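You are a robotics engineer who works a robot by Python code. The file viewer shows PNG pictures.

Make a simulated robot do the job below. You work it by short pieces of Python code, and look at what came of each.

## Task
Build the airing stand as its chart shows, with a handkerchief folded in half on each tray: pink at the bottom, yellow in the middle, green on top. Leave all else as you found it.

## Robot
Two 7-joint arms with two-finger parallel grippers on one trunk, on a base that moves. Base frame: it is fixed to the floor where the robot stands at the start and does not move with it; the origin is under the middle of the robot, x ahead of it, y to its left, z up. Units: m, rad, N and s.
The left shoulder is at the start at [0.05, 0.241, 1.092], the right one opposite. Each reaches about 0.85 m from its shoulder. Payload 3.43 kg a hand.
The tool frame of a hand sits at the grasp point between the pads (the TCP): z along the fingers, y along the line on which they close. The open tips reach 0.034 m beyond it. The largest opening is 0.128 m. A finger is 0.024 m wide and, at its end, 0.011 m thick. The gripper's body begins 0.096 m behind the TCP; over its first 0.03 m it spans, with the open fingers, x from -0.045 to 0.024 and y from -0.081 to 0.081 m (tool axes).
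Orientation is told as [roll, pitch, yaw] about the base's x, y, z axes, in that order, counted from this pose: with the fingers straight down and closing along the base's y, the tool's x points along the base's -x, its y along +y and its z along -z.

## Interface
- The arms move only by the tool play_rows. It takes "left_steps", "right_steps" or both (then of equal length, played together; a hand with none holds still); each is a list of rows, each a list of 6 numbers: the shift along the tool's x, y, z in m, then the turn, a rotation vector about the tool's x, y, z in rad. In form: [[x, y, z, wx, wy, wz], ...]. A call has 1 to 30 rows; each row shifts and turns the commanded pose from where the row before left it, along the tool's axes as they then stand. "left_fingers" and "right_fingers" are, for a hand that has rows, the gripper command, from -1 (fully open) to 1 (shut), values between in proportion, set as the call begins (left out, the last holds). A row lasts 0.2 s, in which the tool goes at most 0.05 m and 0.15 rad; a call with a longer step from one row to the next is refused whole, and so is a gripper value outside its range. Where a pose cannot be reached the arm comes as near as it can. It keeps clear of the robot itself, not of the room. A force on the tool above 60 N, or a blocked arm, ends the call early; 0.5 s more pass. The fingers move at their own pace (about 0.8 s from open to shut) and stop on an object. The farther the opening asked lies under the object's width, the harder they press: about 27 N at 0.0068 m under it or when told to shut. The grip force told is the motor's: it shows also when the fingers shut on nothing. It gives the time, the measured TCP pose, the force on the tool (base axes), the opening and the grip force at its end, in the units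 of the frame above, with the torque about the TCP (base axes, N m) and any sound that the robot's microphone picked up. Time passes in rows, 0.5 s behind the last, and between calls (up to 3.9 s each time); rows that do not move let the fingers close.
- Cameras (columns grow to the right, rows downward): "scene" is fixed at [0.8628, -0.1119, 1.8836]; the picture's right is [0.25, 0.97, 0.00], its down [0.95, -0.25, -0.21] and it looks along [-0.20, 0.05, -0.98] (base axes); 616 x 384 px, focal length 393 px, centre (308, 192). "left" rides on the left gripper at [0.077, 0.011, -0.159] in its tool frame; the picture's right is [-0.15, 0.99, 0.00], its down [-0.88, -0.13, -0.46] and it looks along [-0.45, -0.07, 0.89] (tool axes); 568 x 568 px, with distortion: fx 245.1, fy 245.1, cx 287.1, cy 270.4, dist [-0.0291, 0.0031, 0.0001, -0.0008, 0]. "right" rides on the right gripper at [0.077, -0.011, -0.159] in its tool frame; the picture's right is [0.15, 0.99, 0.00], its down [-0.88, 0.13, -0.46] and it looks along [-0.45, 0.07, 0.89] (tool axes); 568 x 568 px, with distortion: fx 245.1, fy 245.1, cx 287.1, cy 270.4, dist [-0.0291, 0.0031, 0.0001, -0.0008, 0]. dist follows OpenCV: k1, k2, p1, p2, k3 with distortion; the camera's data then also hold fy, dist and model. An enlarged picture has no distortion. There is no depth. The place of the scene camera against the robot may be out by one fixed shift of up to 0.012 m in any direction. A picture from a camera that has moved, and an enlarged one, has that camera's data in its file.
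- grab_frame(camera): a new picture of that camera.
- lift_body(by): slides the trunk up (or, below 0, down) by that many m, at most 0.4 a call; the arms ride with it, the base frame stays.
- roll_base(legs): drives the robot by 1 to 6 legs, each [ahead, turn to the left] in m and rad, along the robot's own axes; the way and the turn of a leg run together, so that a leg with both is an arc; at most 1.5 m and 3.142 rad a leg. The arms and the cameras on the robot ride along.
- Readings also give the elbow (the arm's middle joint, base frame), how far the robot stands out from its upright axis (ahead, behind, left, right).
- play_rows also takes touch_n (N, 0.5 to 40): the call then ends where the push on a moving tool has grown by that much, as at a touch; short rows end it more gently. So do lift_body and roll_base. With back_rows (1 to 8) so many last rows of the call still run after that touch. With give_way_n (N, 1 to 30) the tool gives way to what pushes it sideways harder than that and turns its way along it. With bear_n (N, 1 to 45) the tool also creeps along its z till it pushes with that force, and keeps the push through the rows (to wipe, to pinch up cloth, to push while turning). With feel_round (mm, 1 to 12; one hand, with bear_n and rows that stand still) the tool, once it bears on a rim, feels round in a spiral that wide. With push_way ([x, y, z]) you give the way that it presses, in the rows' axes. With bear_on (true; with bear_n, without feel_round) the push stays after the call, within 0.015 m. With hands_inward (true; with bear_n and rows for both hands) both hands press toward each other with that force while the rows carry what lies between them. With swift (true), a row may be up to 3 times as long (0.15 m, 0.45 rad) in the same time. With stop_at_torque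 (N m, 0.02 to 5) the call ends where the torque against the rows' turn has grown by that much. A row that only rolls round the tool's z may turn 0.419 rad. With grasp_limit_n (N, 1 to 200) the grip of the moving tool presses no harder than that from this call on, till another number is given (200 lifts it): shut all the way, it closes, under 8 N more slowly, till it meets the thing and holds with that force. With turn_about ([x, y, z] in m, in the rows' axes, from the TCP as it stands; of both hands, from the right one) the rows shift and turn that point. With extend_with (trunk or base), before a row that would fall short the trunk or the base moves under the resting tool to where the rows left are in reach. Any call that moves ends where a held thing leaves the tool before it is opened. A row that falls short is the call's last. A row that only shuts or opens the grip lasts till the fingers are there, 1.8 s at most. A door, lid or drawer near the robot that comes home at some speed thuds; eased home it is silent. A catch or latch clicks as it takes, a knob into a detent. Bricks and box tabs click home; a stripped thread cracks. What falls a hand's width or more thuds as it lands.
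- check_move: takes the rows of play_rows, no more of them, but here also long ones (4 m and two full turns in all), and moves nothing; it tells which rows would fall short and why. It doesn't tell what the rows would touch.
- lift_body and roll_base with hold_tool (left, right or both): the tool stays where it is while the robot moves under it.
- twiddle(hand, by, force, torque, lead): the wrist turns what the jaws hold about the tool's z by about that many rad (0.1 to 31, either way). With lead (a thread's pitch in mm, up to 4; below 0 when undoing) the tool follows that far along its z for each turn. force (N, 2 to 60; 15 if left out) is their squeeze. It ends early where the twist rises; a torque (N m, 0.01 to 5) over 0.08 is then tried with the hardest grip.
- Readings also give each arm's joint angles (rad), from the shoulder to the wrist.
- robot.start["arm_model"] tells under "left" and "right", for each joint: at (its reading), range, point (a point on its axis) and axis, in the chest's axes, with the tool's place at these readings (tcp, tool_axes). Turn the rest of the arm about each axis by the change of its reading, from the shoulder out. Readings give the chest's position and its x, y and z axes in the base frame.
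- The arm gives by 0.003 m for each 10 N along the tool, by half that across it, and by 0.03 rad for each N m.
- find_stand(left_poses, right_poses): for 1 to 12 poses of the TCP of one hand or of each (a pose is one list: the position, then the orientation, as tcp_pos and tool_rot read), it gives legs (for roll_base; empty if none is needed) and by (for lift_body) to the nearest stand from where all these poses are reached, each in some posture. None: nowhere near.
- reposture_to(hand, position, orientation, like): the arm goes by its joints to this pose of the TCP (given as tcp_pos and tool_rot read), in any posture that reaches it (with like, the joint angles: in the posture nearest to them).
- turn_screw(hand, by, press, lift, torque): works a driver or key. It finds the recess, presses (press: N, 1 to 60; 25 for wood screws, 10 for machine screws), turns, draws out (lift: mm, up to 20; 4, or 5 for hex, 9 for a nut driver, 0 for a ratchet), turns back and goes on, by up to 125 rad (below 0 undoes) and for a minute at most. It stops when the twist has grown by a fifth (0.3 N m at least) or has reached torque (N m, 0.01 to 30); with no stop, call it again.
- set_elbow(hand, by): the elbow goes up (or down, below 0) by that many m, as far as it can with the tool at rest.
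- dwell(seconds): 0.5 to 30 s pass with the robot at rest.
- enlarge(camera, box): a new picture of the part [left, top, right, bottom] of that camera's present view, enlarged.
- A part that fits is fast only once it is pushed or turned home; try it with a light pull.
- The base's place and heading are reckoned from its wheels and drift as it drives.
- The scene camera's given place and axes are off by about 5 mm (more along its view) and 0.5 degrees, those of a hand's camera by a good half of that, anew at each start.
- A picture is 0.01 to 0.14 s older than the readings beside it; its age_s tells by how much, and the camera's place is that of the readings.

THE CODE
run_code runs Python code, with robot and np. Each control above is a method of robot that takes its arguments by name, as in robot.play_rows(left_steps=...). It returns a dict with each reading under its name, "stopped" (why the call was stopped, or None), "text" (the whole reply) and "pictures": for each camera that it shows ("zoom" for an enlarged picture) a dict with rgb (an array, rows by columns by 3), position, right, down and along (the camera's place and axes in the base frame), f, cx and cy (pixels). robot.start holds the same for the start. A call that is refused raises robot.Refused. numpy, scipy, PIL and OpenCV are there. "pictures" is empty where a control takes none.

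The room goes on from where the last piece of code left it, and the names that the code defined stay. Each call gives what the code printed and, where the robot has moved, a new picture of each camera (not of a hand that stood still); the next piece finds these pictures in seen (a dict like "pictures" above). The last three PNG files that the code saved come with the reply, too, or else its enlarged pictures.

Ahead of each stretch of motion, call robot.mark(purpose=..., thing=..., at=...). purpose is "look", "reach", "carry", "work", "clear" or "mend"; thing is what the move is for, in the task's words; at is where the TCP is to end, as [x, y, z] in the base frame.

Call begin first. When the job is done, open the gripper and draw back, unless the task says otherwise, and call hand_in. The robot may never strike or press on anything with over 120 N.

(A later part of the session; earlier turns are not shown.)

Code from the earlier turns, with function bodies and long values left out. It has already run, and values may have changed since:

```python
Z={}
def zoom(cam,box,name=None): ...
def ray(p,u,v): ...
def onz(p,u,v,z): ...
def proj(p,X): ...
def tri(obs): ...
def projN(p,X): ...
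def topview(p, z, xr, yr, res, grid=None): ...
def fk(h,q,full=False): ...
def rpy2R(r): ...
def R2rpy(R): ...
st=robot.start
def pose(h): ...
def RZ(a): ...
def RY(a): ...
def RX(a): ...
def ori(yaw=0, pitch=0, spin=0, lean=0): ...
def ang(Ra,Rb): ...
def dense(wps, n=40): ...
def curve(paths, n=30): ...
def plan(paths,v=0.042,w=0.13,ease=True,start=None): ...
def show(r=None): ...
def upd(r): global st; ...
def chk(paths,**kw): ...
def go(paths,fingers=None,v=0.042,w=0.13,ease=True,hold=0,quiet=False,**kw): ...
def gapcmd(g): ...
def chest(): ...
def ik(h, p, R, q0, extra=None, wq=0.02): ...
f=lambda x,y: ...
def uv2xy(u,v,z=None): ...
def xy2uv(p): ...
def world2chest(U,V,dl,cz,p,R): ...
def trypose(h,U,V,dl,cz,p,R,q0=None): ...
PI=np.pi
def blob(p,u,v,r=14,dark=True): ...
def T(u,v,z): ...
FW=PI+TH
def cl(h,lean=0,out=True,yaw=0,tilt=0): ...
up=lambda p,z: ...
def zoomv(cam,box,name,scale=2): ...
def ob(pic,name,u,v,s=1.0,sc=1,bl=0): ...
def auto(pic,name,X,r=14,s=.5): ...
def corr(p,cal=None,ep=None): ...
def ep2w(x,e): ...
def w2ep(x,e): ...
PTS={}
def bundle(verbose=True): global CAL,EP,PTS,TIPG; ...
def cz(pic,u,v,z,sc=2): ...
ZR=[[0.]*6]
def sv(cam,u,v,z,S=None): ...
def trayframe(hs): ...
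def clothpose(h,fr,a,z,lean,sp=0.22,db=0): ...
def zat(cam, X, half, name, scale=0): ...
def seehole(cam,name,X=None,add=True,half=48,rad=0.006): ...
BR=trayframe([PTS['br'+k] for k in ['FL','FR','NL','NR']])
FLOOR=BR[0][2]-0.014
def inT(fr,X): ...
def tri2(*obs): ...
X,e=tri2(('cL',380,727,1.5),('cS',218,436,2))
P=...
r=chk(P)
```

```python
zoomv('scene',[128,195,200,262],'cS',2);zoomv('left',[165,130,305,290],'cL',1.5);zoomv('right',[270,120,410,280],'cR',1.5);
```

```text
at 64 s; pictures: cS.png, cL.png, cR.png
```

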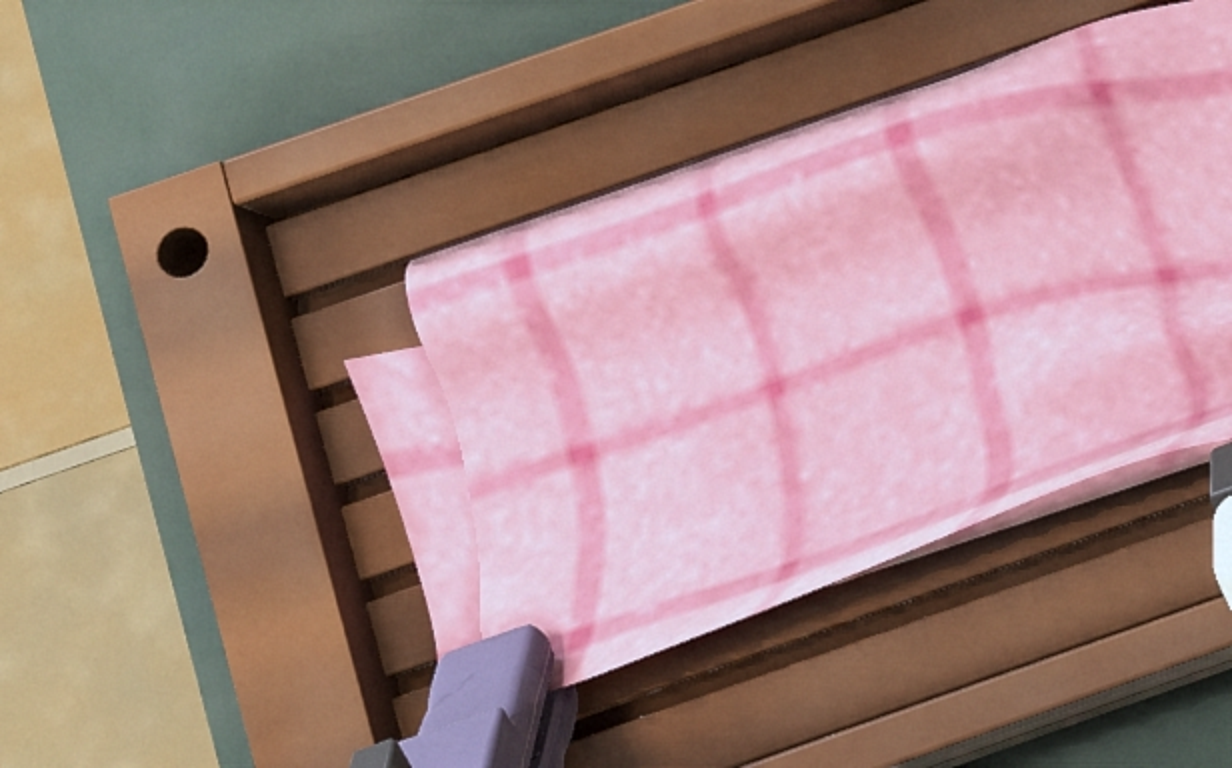

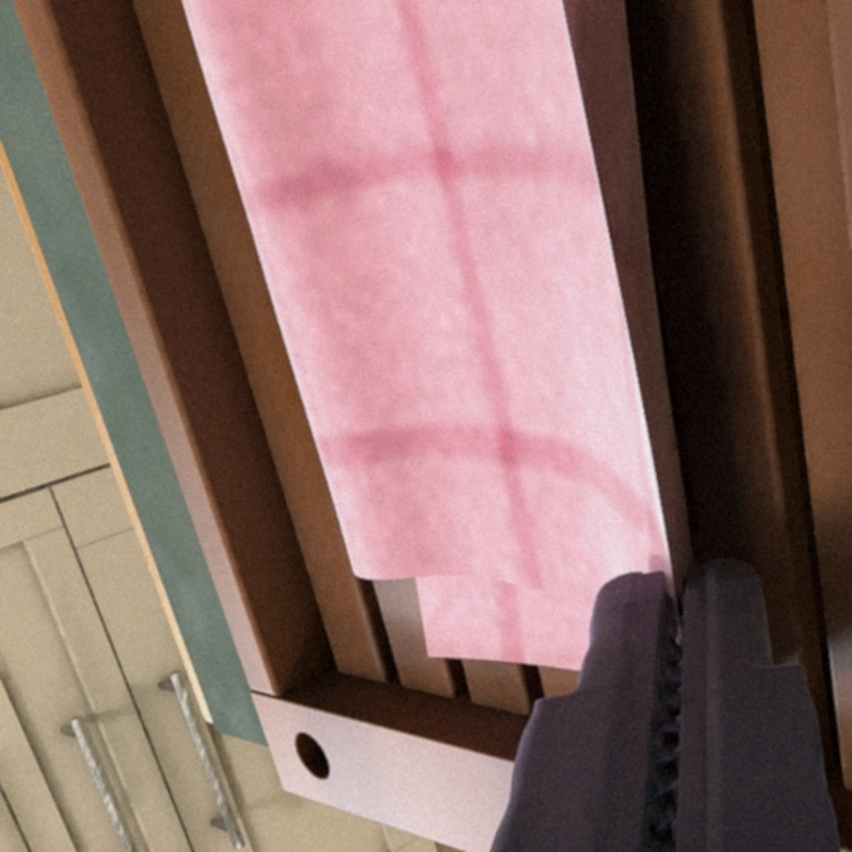

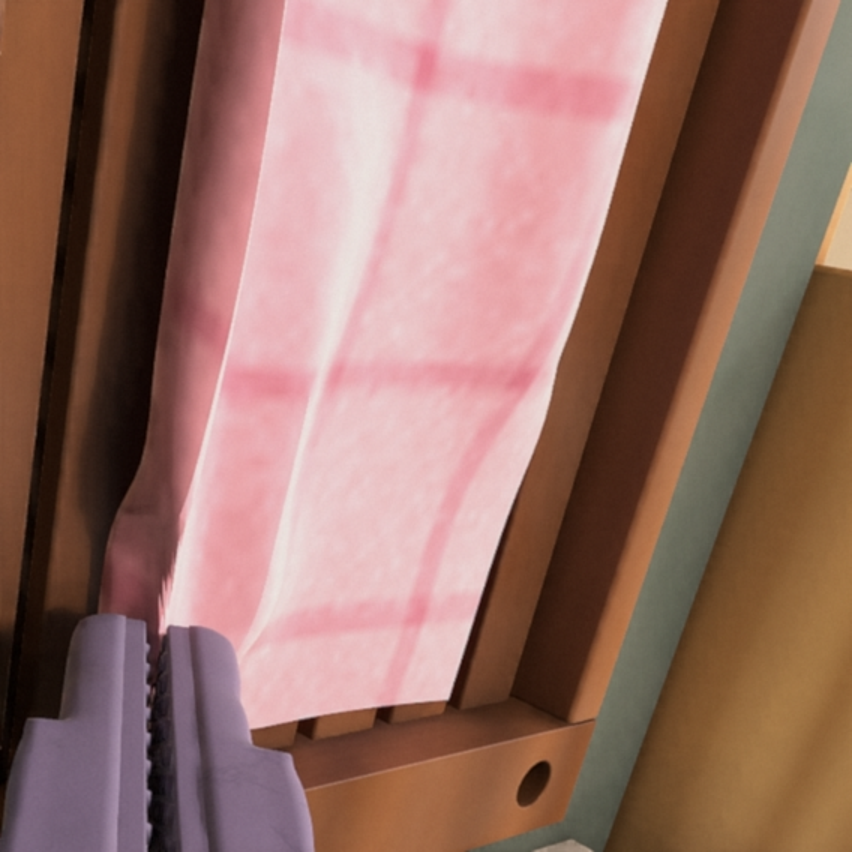

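```python
def tv(k,u,v,s,z=None,fr=None): return inT(fr or BR,onz(corr(Z[k]),u/s,v/s,z or FLOOR+0.002))
print('hole',tv('cS',182,251,2,0.801),inT(BR,PTS['brFL']))
for n,a,b in [('bottom corner',(344,360),(428,657)),('bottom line1',(388,466),(514,661)),('top x22',(582,455),(507,447)),('top edge line2',(470,492),(540,586)),('top roll',(408,268),(358,575)),('top x21',(774,387),(445,160))]:
    X,e=tri2(('cS',*a,2),('cL',*b,1.5)); print(n,inT(BR,X),np.round(e,4))
for n,a in [('top line1',(518,264)),('top l1b',(708,204)),('top l1c',(900,133)),('top l1d',(1100,92)),('top centre line',(577,640)),('top c b',(787,573)),('l2c',(968,316)),('l2d',(1168,275))]: print(n,tv('cS',*a,2))
print('right corner',tv('cR',446,700,1.5),tv('cR',410,612,1.5))
```

```text
hole [-0.0785 -0.1542  0.801 ] [-0.0783 -0.1545  0.8   ]
bottom corner [-0.0434 -0.1296  0.7865] [0.0003 0.0003]
bottom line1 [-0.0147 -0.1261  0.7866] [0.0004 0.0004]
top x22 [-0.0014 -0.0807  0.7875] [0.0001 0.0001]
top edge line2 [-0.0021 -0.1087  0.7864] [0. 0.]
top roll [-0.06   -0.1104  0.7868] [0.0016 0.0016]
top x21 [-0.0018 -0.0324  0.7869] [0.0001 0.0001]
top line1 [-0.0515 -0.0826  0.7889]
top l1b [-0.0502 -0.0351  0.7889]
top l1c [-0.0515  0.014   0.7889]
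top l1d [-0.0448  0.0631  0.7889]
top centre line [ 0.0414 -0.0929  0.7889]
top c b [ 0.0429 -0.0413  0.7889]
l2c [-0.0023  0.0171  0.7889]
l2d [0.0044 0.0658 0.7889]
right corner [-0.0537  0.1351  0.7889] [-0.0329  0.1124  0.7889]
at 64 s; pictures: none, as the robot has not moved
```

```python
robot.mark(purpose='mend',thing='pink handkerchief: stroke the top layer even',at=list(clothpose('left',BR,0.04,FLOOR,0.12,db=0.016)[0]))
p,R=pose('left')
P={'left':[(p+[0,0,0.003]-R[:,2]*0.002,R),(p+[0,0,0.006]-R[:,2]*0.028,R),clothpose('left',BR,0.045,FLOOR+0.05,0.35,db=0.008),clothpose('left',BR,0.012,FLOOR+0.022,0.12,db=0.016)]}
r=chk(P)
if 'every row' in r['text']:
    upd(robot.play_rows(left_steps=[list(R.T@[0,0,0.002])+[0,0,0]]+ZR,left_fingers=gapcmd(0.015)))
    P['left']=P['left'][1:]
    go(P,v=0.02)
zoomv('left',[165,110,385,330],'cL',1.5);zoomv('scene',[105,165,275,290],'cS',2);
```

```text
6 rows: every row is in reach
t 67.2 stopped None base [1.2584, -0.2077, -2.985] chest z 1.0887 out [0.69, 0.28, 0.41, 0.33]
  left [0.6611, -0.5042, 0.8425] [-0.119, 0.0, -1.47] F [2.3, -0.4, 1.7] M [0.09, 0.21, 0.07] gap 0.0151 0.1 q [1.642, 0.386, -1.78, 0.939, -1.464, 1.36, -1.08] el [0.973, -0.594, 1.106]
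  right [0.692, -0.2923, 0.8276] [0.658, 0.0, 1.672] F [2.2, 0.1, 2.1] M [-0.02, 0.05, 0.17] gap 0.0019 27.0 q [1.714, 0.133, -1.981, 1.569, -2.131, 1.183, 0.14] el [0.866, -0.0, 1.125]
   left joints allow a turn about the tool's z of [1.92, -4.014]
at 67 s; pictures: scene, left, cL.png, cS.png
```

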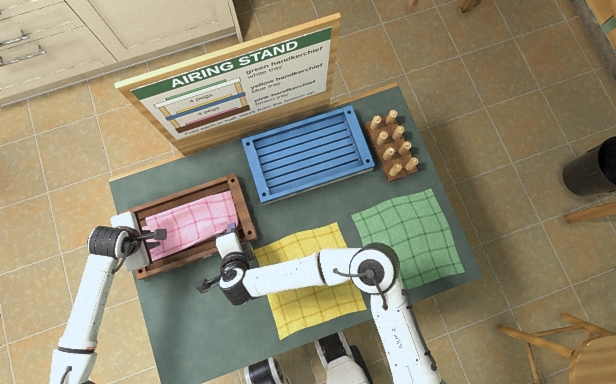

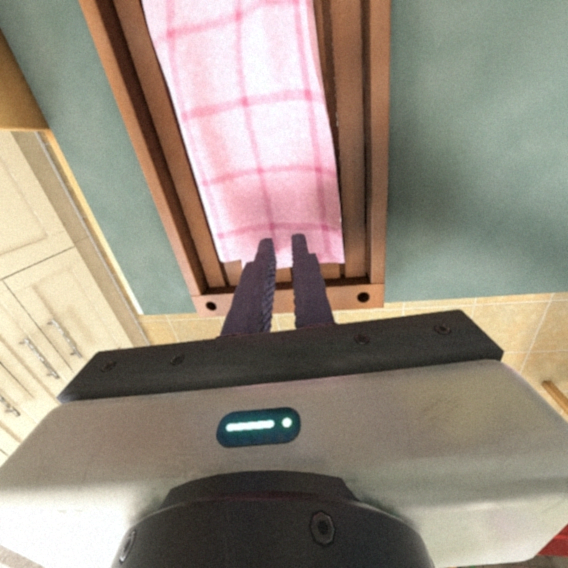

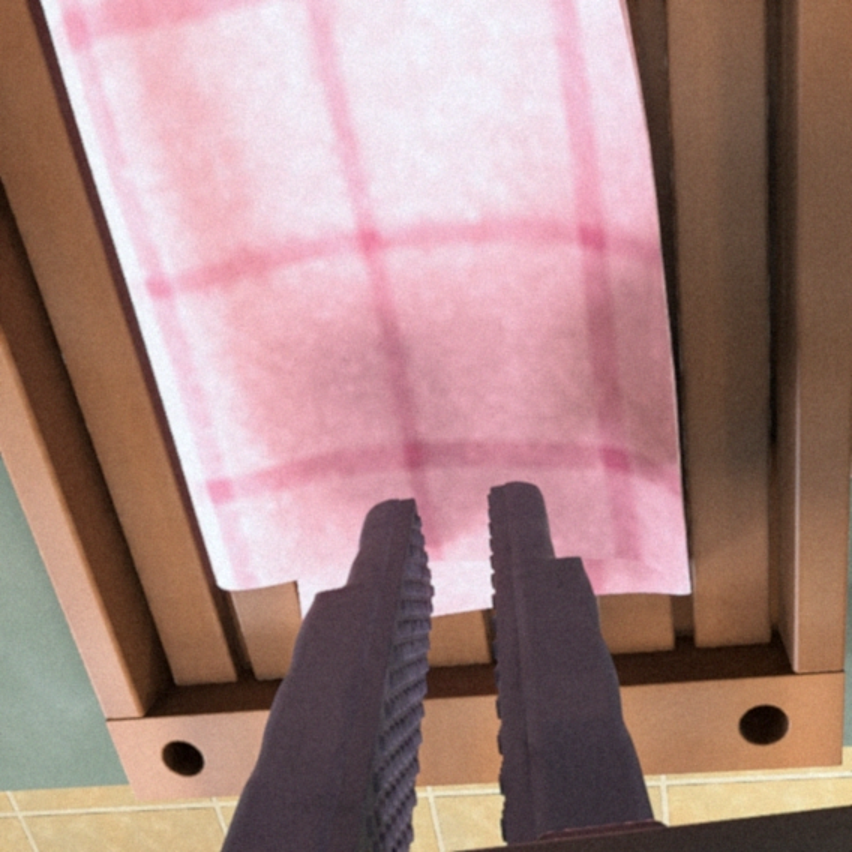

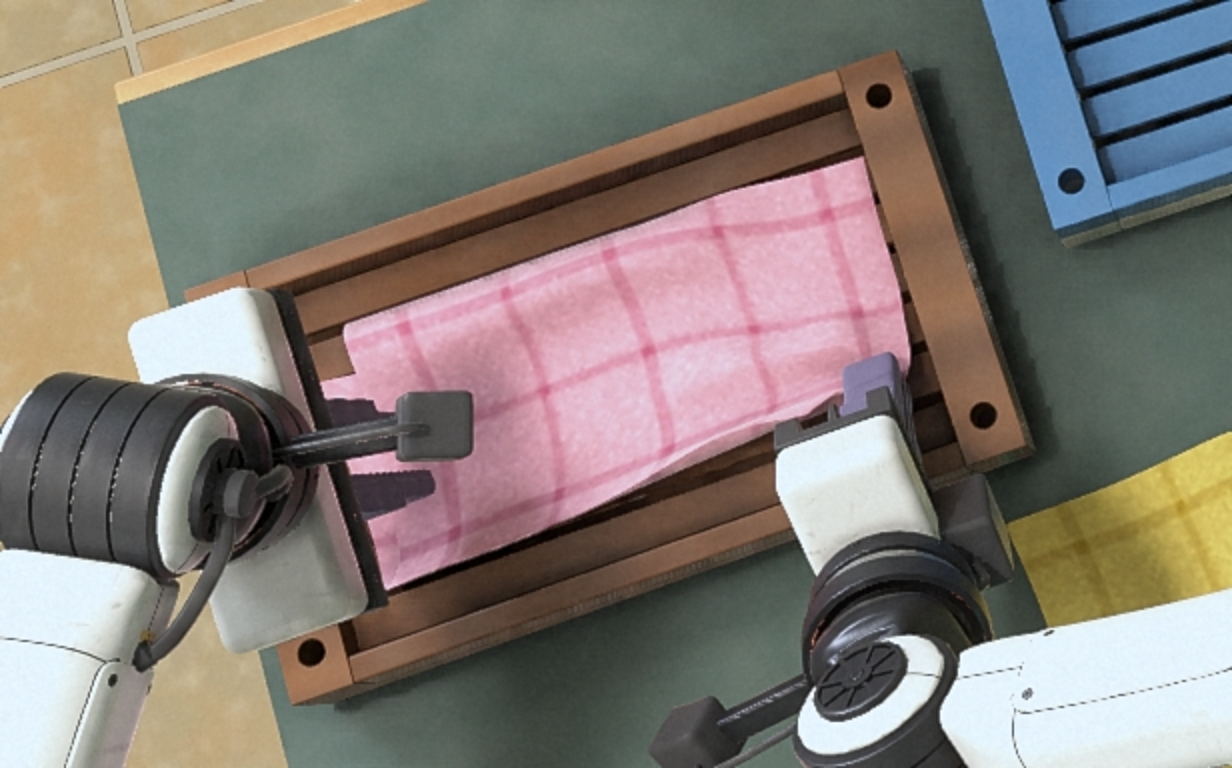

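```python
go({'left':[clothpose('left',BR,0.008,FLOOR+0.005,0.12,db=0.018)]},v=0.012,quiet=True)
p,R=pose('left'); A=BR[1]
d=R.T@(A*0.004)
upd(robot.play_rows(left_steps=ZR*4+[list(d)+[0,0,0]]*6,bear_n=4.5)); show(); print(inT(BR,pose('left')[0]+pose('left')[1][:,2]*0.034))
zoomv('left',[165,110,385,330],'cL',1.5);zoomv('scene',[105,165,275,290],'cS',2);
```

```text
t 70.7 stopped None base [1.2583, -0.2077, -2.985] chest z 1.0887 out [0.68, 0.28, 0.43, 0.33]
  left [0.6774, -0.5011, 0.8237] [-0.133, 0.0, -1.468] F [-4.6, -0.4, 6.5] M [0.18, -0.07, -0.02] gap 0.0142 0.1 q [1.627, 0.452, -1.796, 1.084, -1.504, 1.307, -0.993] el [0.983, -0.612, 1.1]
  right [0.6921, -0.292, 0.8276] [0.658, 0.0, 1.672] F [2.2, 0.1, 2.1] M [-0.02, 0.05, 0.17] gap 0.0019 26.8 q [1.714, 0.134, -1.981, 1.569, -2.131, 1.183, 0.14] el [0.866, -0.0, 1.125]
   left joints allow a turn about the tool's z of [1.92, -4.014]
[ 0.0281 -0.0921  0.79  ]
at 71 s; pictures: scene, left, cL.png, cS.png
```

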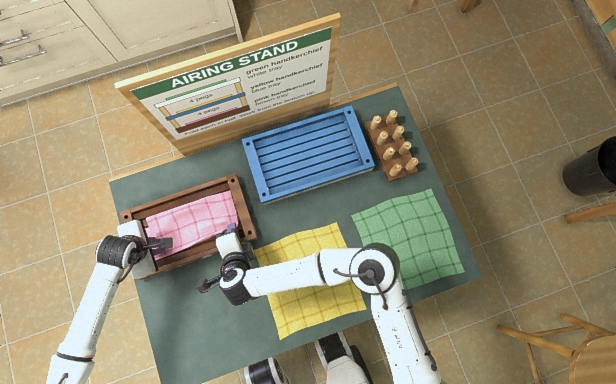

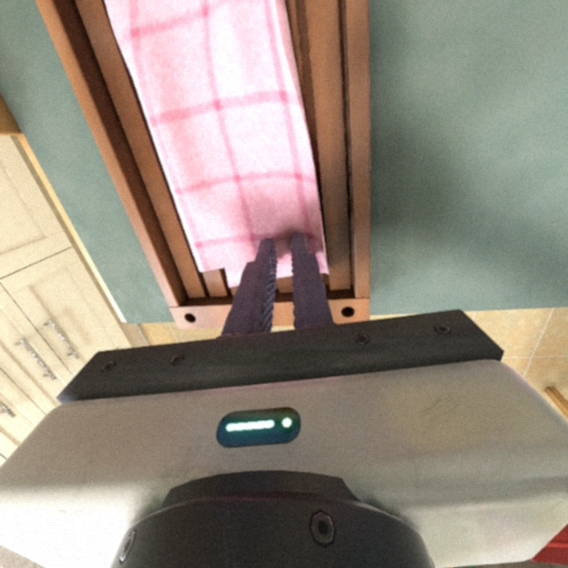

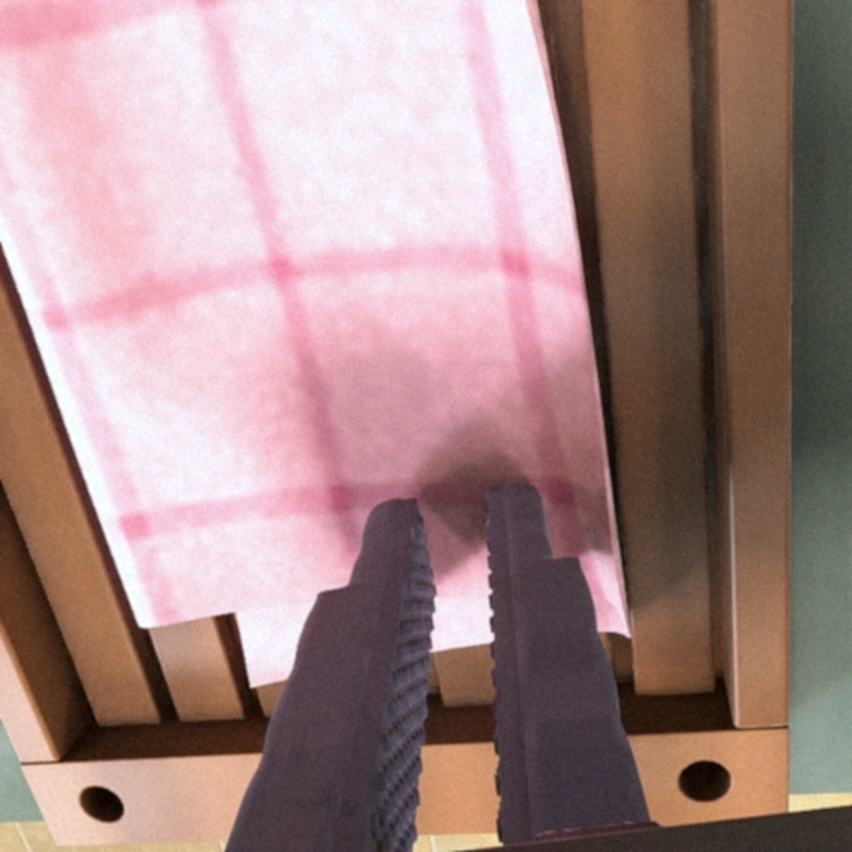

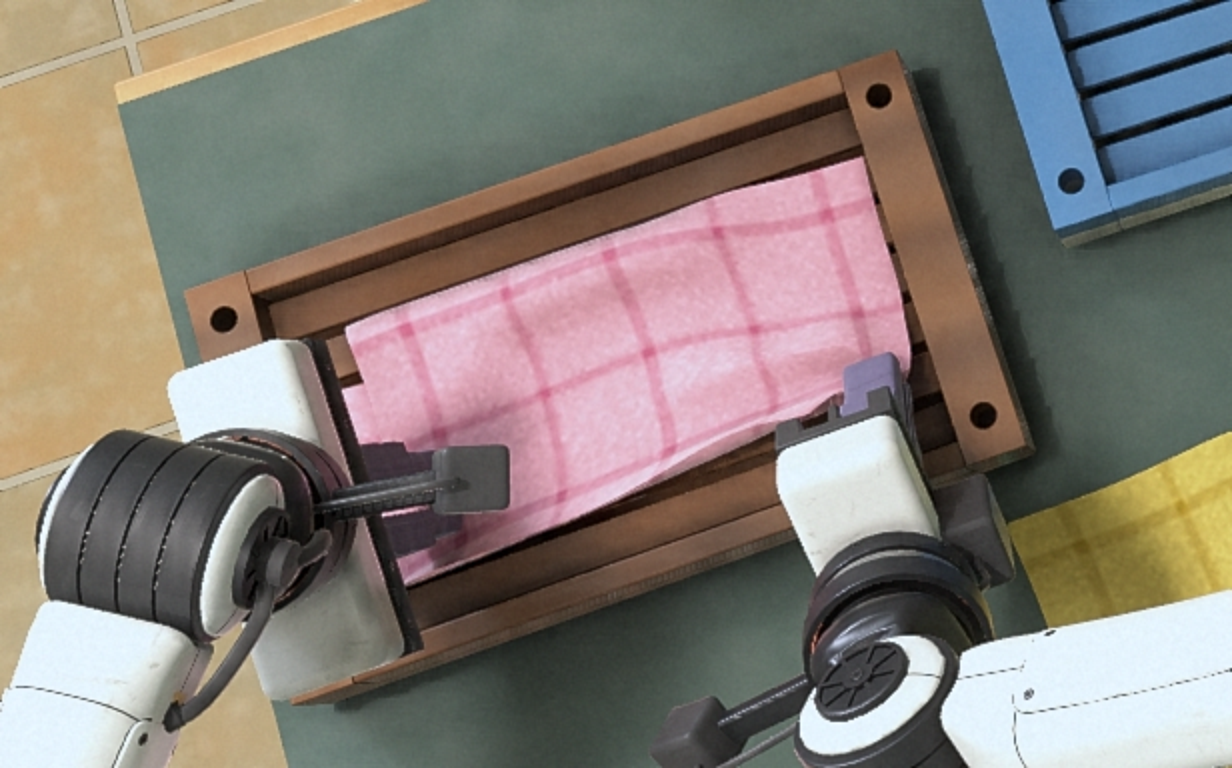

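```python
print('holes',tv('cL',101,803,1.5,0.801),tv('cL',705,780,1.5,0.801))
for n,b in [('bottom corner',(251,686)),('top x22',(341,495)),('top x12',(134,524)),('top centre',(562,492)),('top roll',(145,628)),('top x21',(281,267)),('centre b',(516,263)),('fold',(632,637)),('fold b',(586,300))]: print(n,tv('cL',*b,1.5,0.7875))
zoomv('left',[185,220,275,310],'cL2',1.5);zoomv('left',[270,200,360,290],'cL3',1.5);zoomv('scene',[130,200,190,240],'cS2',2);
```

```text
holes [-0.0778 -0.1539  0.801 ] [ 0.0786 -0.154   0.801 ]
bottom corner [-0.0333 -0.1288  0.7875]
top x22 [ 0.0018 -0.0801  0.7875]
top x12 [-0.0503 -0.0821  0.7875]
top centre [ 0.0516 -0.0845  0.7875]
top roll [-0.0568 -0.1099  0.7875]
top x21 [-0.     -0.0306  0.7875]
centre b [ 0.0476 -0.0363  0.7875]
fold [ 0.0642 -0.1219  0.7875]
fold b [ 0.0605 -0.045   0.7875]
at 71 s; pictures: cL2.png, cL3.png, cS2.png
```

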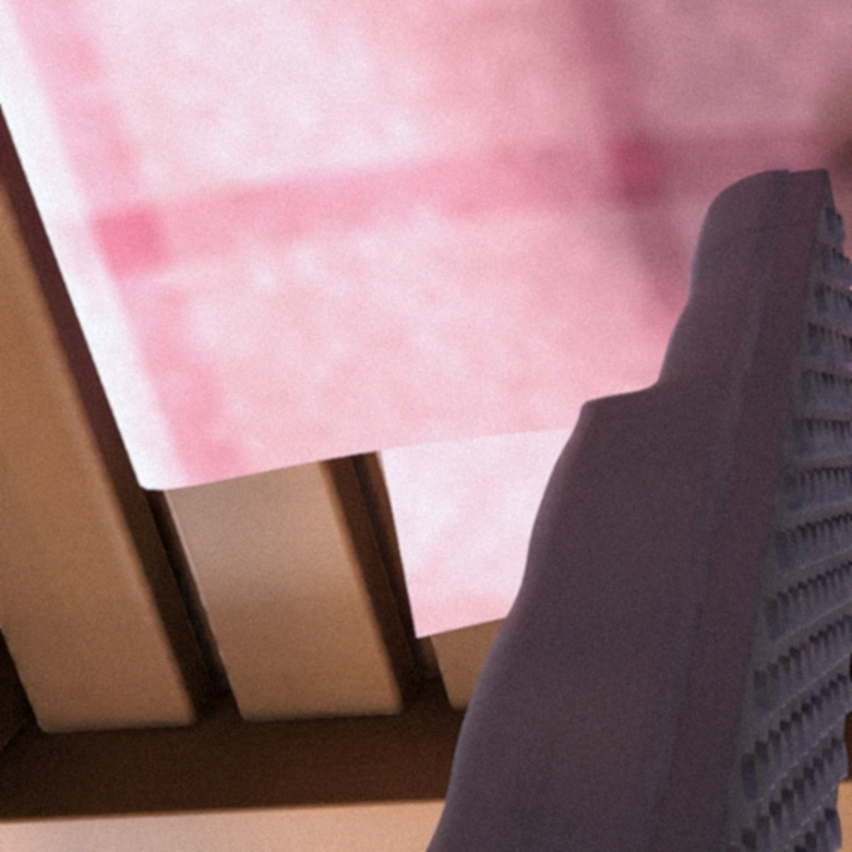

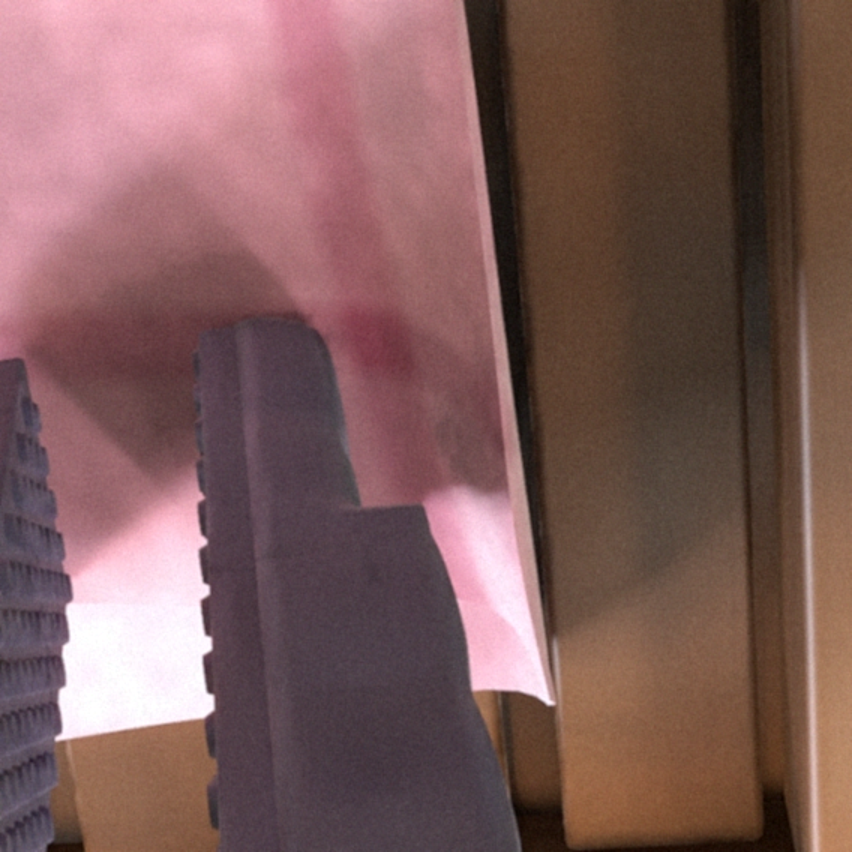

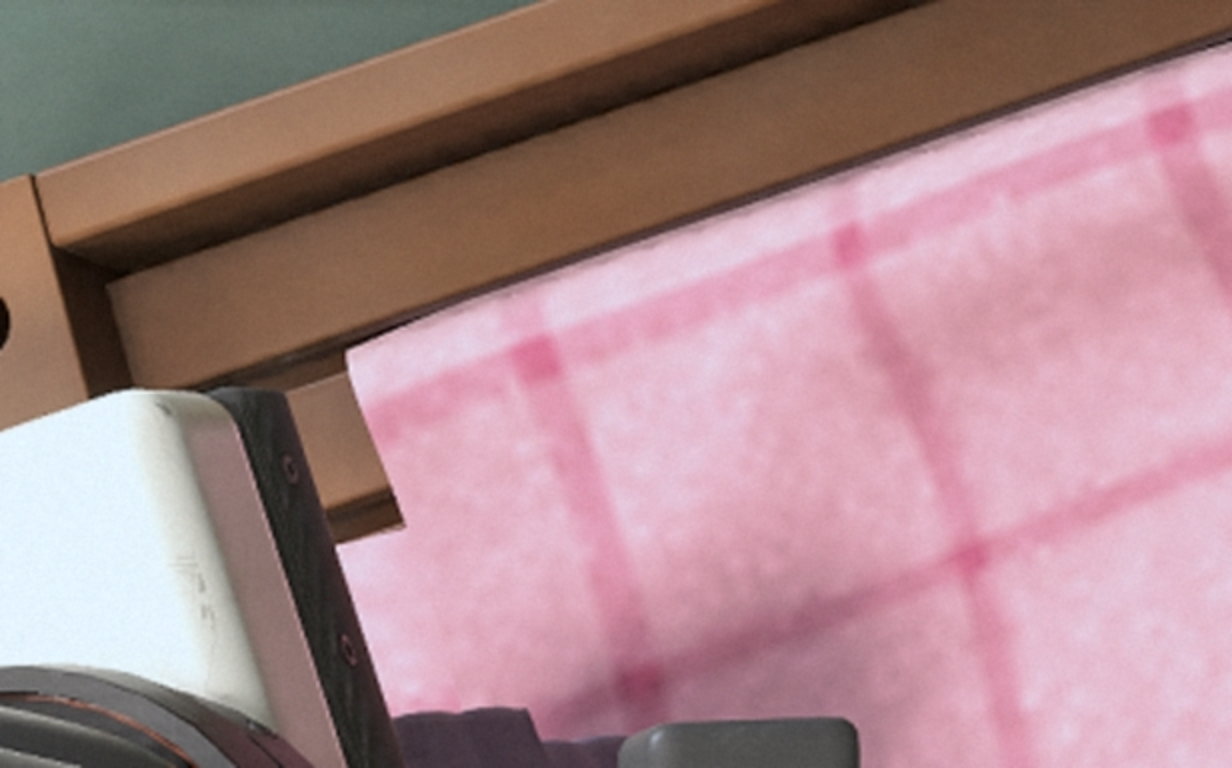

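```python
def tipose(fr,a,b,z,lean,spin=0,yaw=0):
    c,A,B,yw=fr; R=ori(yw+yaw,lean,spin=spin); tip=c+A*a+B*b; tip[2]=z
    return tip-R[:,2]*0.034,R
robot.mark(purpose='mend',thing='pink handkerchief: take the top layer by its corner',at=list(tipose(BR,-0.063,-0.085,FLOOR+0.004,0.3)[0]))
go({'left':[tipose(BR,0.028,-0.092,FLOOR+0.022,0.13,-PI/2)]},v=0.02,quiet=True)
P={'left':[tipose(BR,-0.01,-0.09,FLOOR+0.05,0.22,-PI/4),tipose(BR,-0.06,-0.085,FLOOR+0.03,0.3),tipose(BR,-0.063,-0.085,FLOOR+0.009,0.3)]}
r=chk(P)
if 'every row' in r['text']: go(P,{'left':gapcmd(0.06)},v=0.02)
zoomv('left',[165,140,405,380],'cL',1.5);
```

```text
14 rows: every row is in reach
t 75.1 stopped None base [1.2584, -0.2077, -2.985] chest z 1.0887 out [0.73, 0.28, 0.36, 0.33]
  left [0.5916, -0.5023, 0.8286] [0.0, -0.295, -3.042] F [0.0, -0.4, 1.4] M [0.09, -0.26, 0.0] gap 0.0602 0.1 q [1.56, 0.232, -1.724, 0.644, -1.56, 1.194, -2.765] el [0.954, -0.55, 1.082]
  right [0.692, -0.2923, 0.8276] [0.658, 0.0, 1.672] F [2.2, 0.0, 1.9] M [0.02, 0.11, 0.16] gap 0.0019 26.6 q [1.714, 0.134, -1.981, 1.569, -2.131, 1.183, 0.14] el [0.866, -0.0, 1.125]
   left joints allow a turn about the tool's z of [0.175, -5.76]
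at 75 s; pictures: scene, left, cL.png
```

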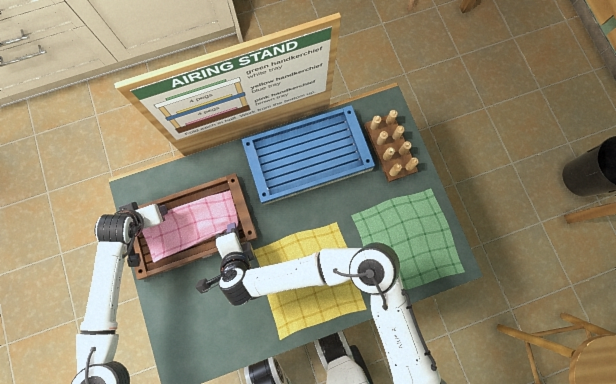

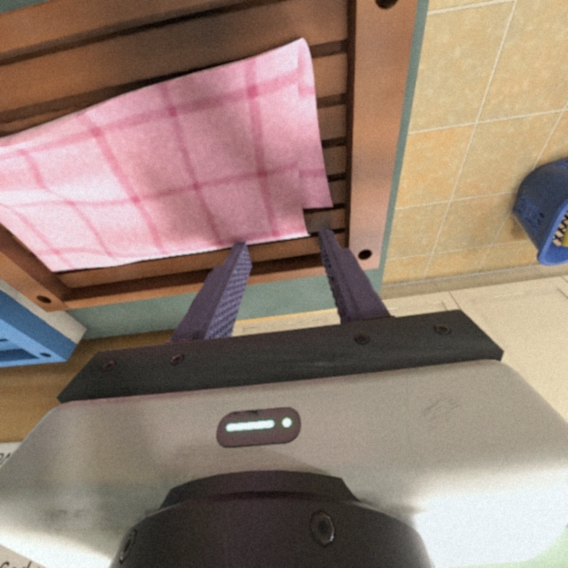

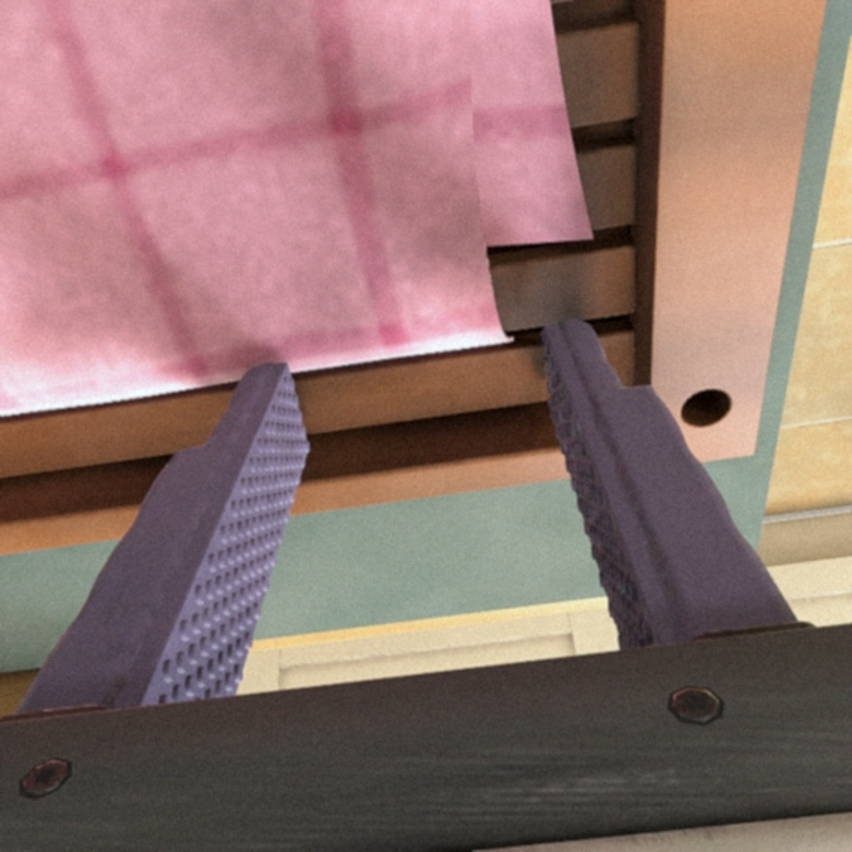

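```python
go({'left':[tipose(BR,-0.0565,-0.085,FLOOR+0.0045,0.27)]},v=0.012,quiet=True)
upd(robot.play_rows(left_steps=ZR*4,bear_n=7)); print(inT(BR,pose('left')[0]+pose('left')[1][:,2]*0.034),st['left_contact_force'])
upd(robot.play_rows(left_steps=ZR*5,left_fingers=1,bear_n=7)); show()
zoomv('left',[165,140,405,380],'cL',1.5);
```

```text
[-0.058  -0.0848  0.7905] [2.3, -1.8, 7.3]
t 79.3 stopped None base [1.2584, -0.2077, -2.985] chest z 1.0887 out [0.72, 0.28, 0.35, 0.33]
  left [0.5944, -0.5016, 0.8233] [-0.003, -0.277, -3.04] F [0.5, -1.0, 7.3] M [0.27, 0.06, -0.18] gap 0.0026 26.6 q [1.55, 0.22, -1.719, 0.618, -1.552, 1.204, -2.78] el [0.953, -0.547, 1.079]
  right [0.6923, -0.2922, 0.8279] [0.66, 0.0, 1.672] F [1.8, -0.9, 1.9] M [0.04, 0.07, 0.19] gap 0.0019 26.7 q [1.714, 0.134, -1.981, 1.569, -2.131, 1.183, 0.14] el [0.866, -0.0, 1.125]
   left_mean force [0.8, -0.8, 7.47]
   right_mean force [2.04, -0.86, 1.81]
   left joints allow a turn about the tool's z of [0.175, -5.76]
at 79 s; pictures: scene, left, cL.png
```

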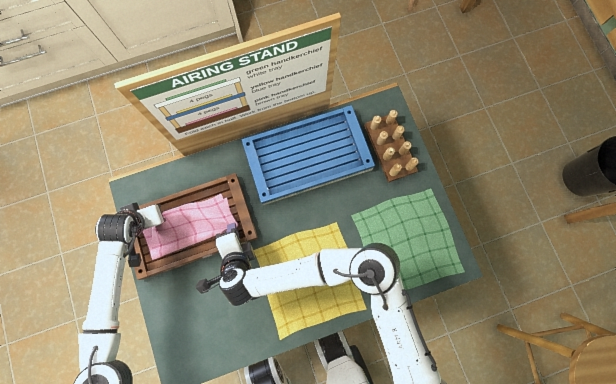

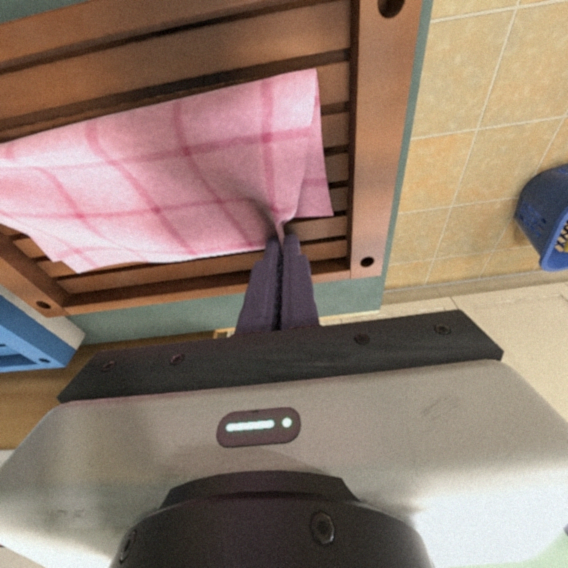

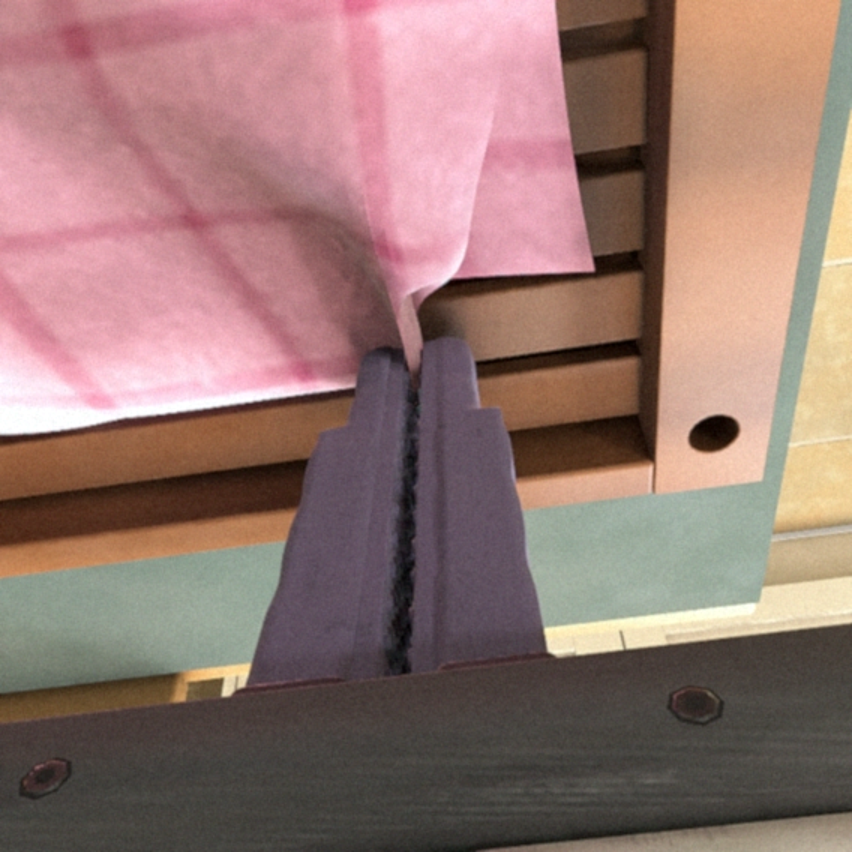

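```python
def tp(u,v,z,yaw=0,lean=0,spin=0):
    R=ori(FW+yaw,lean,spin=spin); return T(u,v,z)-R[:,2]*0.034,R
for h in ['left','right']: p,R=pose(h); print(xy2uv(p+R[:,2]*0.034))
robot.mark(purpose='mend',thing='pink handkerchief: lay it open on the table',at=list(tp(0.745,-0.395,0.79)[0]))
P={'left':[tp(0.562,-0.548,0.87,0.02,0.3),tp(0.64,-0.565,1.0,0.1,0.2),tp(0.80,-0.59,1.03,0.3,0.05),tp(0.92,-0.595,1.0,0.4,0)],
   'right':[tp(0.64,-0.358,0.875,0.02,0.5,PI/2),tp(0.70,-0.37,1.0,0.1,0.25,PI/2),tp(0.83,-0.39,1.03,0.3,0.05,PI/2),tp(0.93,-0.395,1.0,0.4,0,PI/2)]}
P2={'left':[tp(0.87,-0.595,0.92,0.4),tp(0.80,-0.595,0.845,0.4),tp(0.735,-0.595,0.79,0.4)],
    'right':[tp(0.88,-0.395,0.92,0.4,0,PI/2),tp(0.81,-0.395,0.845,0.4,0,PI/2),tp(0.748,-0.395,0.79,0.4,0,PI/2)]}
r=chk({h:P[h]+P2[h] for h in P})
if 'every row' in r['text']: go(P,v=0.025)
```

```text
[ 0.5431 -0.5476  0.7906]
[ 0.6459 -0.347   0.801 ]
21 rows: every row is in reach
t 84.2 stopped None base [1.2584, -0.2077, -2.985] chest z 1.0889 out [0.39, 0.28, 0.57, 0.3]
  left [0.9638, -0.5203, 1.0319] [0.0, 0.005, -2.665] F [-0.4, -0.9, 0.3] M [0.16, -0.14, -0.01] gap 0.0024 26.8 q [2.121, 1.084, -1.573, 2.077, -1.093, 1.861, -1.758] el [1.153, -0.734, 1.174]
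  right [0.9584, -0.3189, 1.033] [0.0, 0.007, 2.049] F [0.3, -2.2, 1.0] M [0.46, 0.12, 0.13] gap 0.0019 27.2 q [2.025, 0.038, -1.429, 1.651, -1.103, 1.674, -0.222] el [0.9, -0.026, 1.227]
   left joints allow a turn about the tool's z of [1.222, -5.061]
   right joints allow a turn about the tool's z of [3.84, -2.793]
at 84 s; pictures: scene, right, left
```

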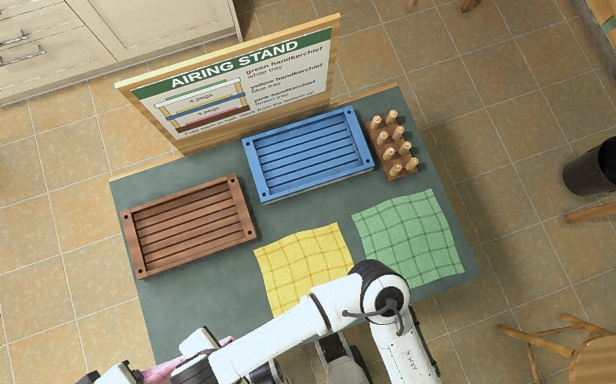

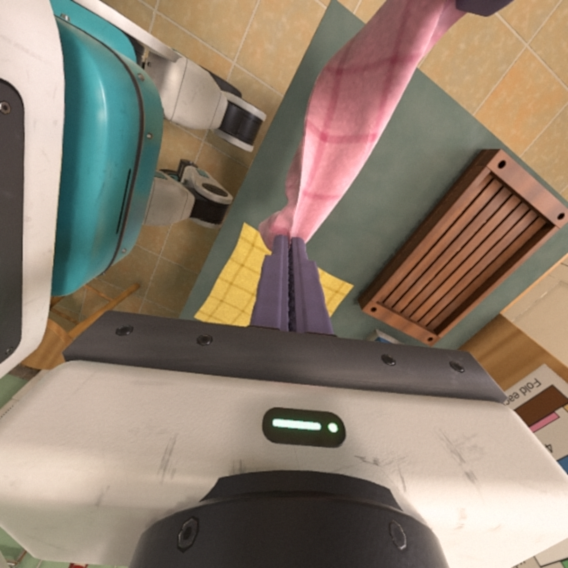

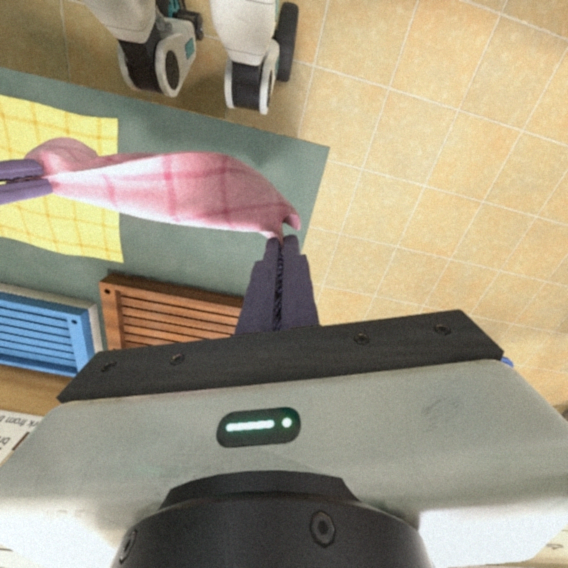

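```python
P2={'left':[tp(0.885,-0.598,0.93,0.4),tp(0.81,-0.598,0.85,0.4),tp(0.728,-0.598,0.785,0.4)],
    'right':[tp(0.895,-0.39,0.93,0.4,0,PI/2),tp(0.82,-0.39,0.85,0.4,0,PI/2),tp(0.745,-0.39,0.785,0.4,0,PI/2)]}
r=chk(P2)
if 'every row' in r['text']: go(P2,v=0.02)
zoomv('scene',[120,250,290,384],'cS',2);
```

```text
8 rows: every row is in reach
t 88.9 stopped None base [1.2584, -0.2077, -2.985] chest z 1.088 out [0.58, 0.28, 0.5, 0.29]
  left [0.7741, -0.5393, 0.8188] [0.004, 0.0, -2.656] F [1.5, -0.1, 1.4] M [0.17, 0.18, -0.01] gap 0.0024 27.3 q [1.651, 0.723, -1.799, 1.447, -1.491, 1.407, -2.101] el [1.036, -0.677, 1.103]
  right [0.7721, -0.3289, 0.8201] [0.002, -0.005, 2.047] F [0.4, -2.9, 2.6] M [0.63, 0.11, -0.07] gap 0.0019 27.0 q [1.611, -0.023, -1.749, 1.133, -1.461, 1.429, -0.749] el [0.872, -0.049, 1.097]
   left joints allow a turn about the tool's z of [0.873, -5.061]
   right joints allow a turn about the tool's z of [3.84, -2.269]
at 89 s; pictures: scene, right, left, cS.png
```

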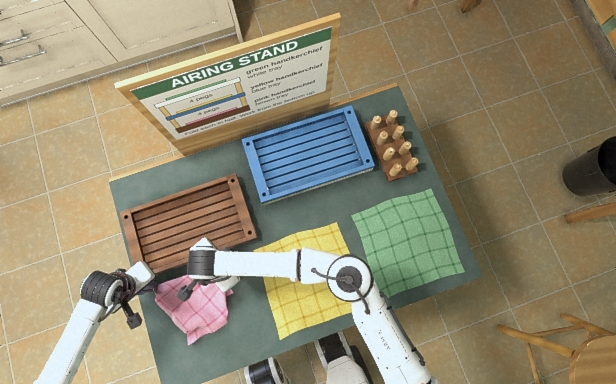

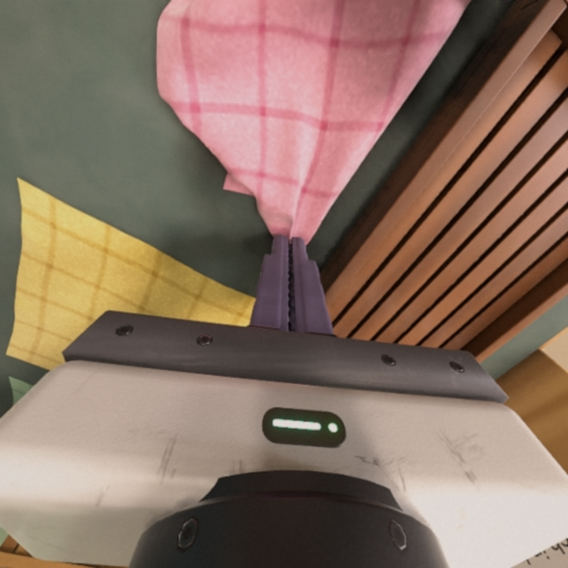

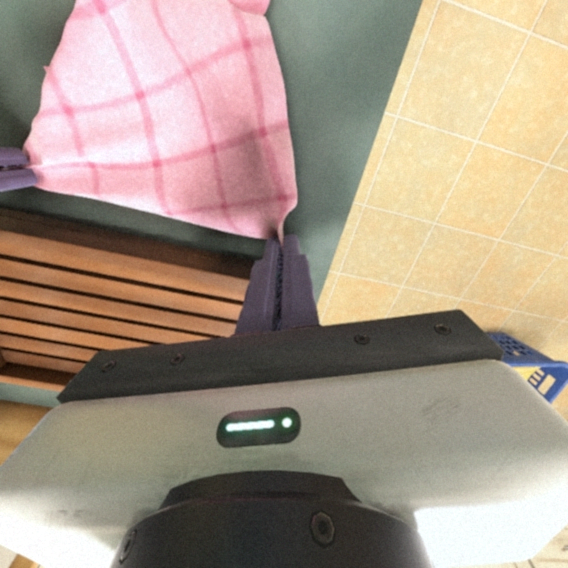

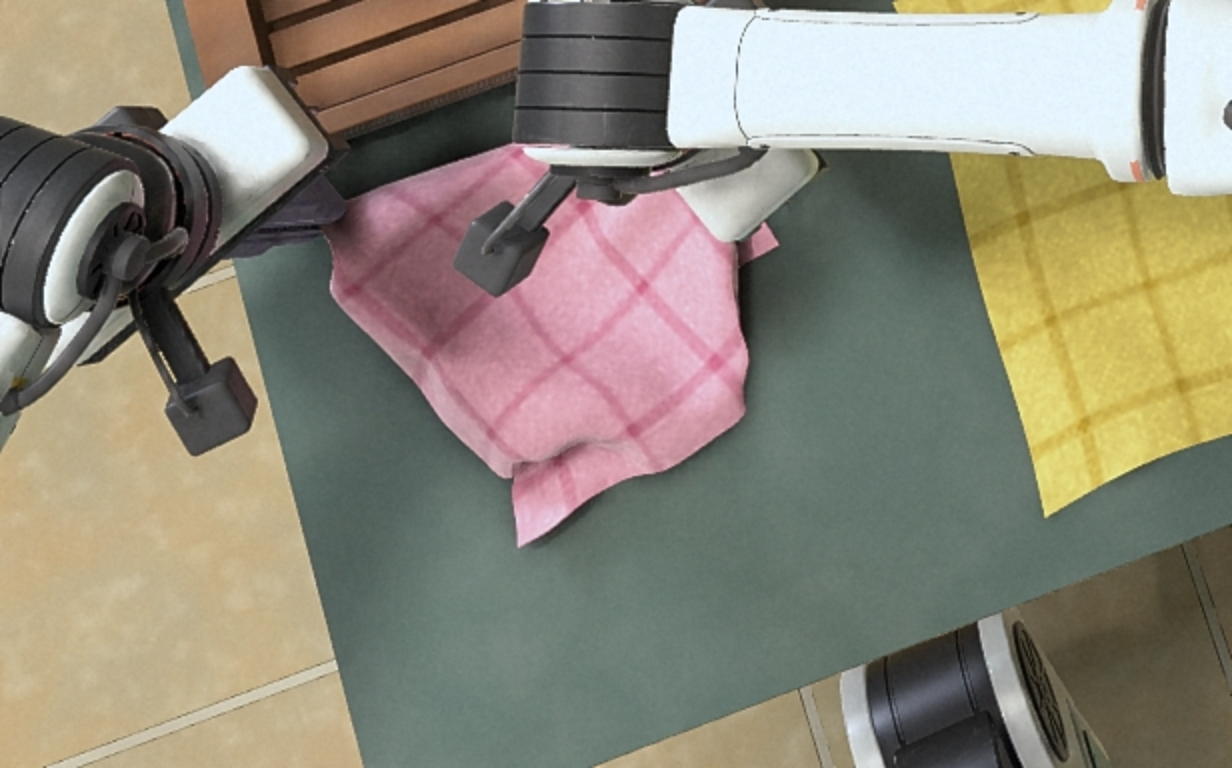

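```python
zoomv('left',[130,20,360,250],'cL',1.8);zoomv('scene',[150,285,230,350],'cS',2);zoomv('right',[140,0,420,260],'cR',1.5);
```

```text
at 89 s; pictures: cL.png, cS.png, cR.png
```

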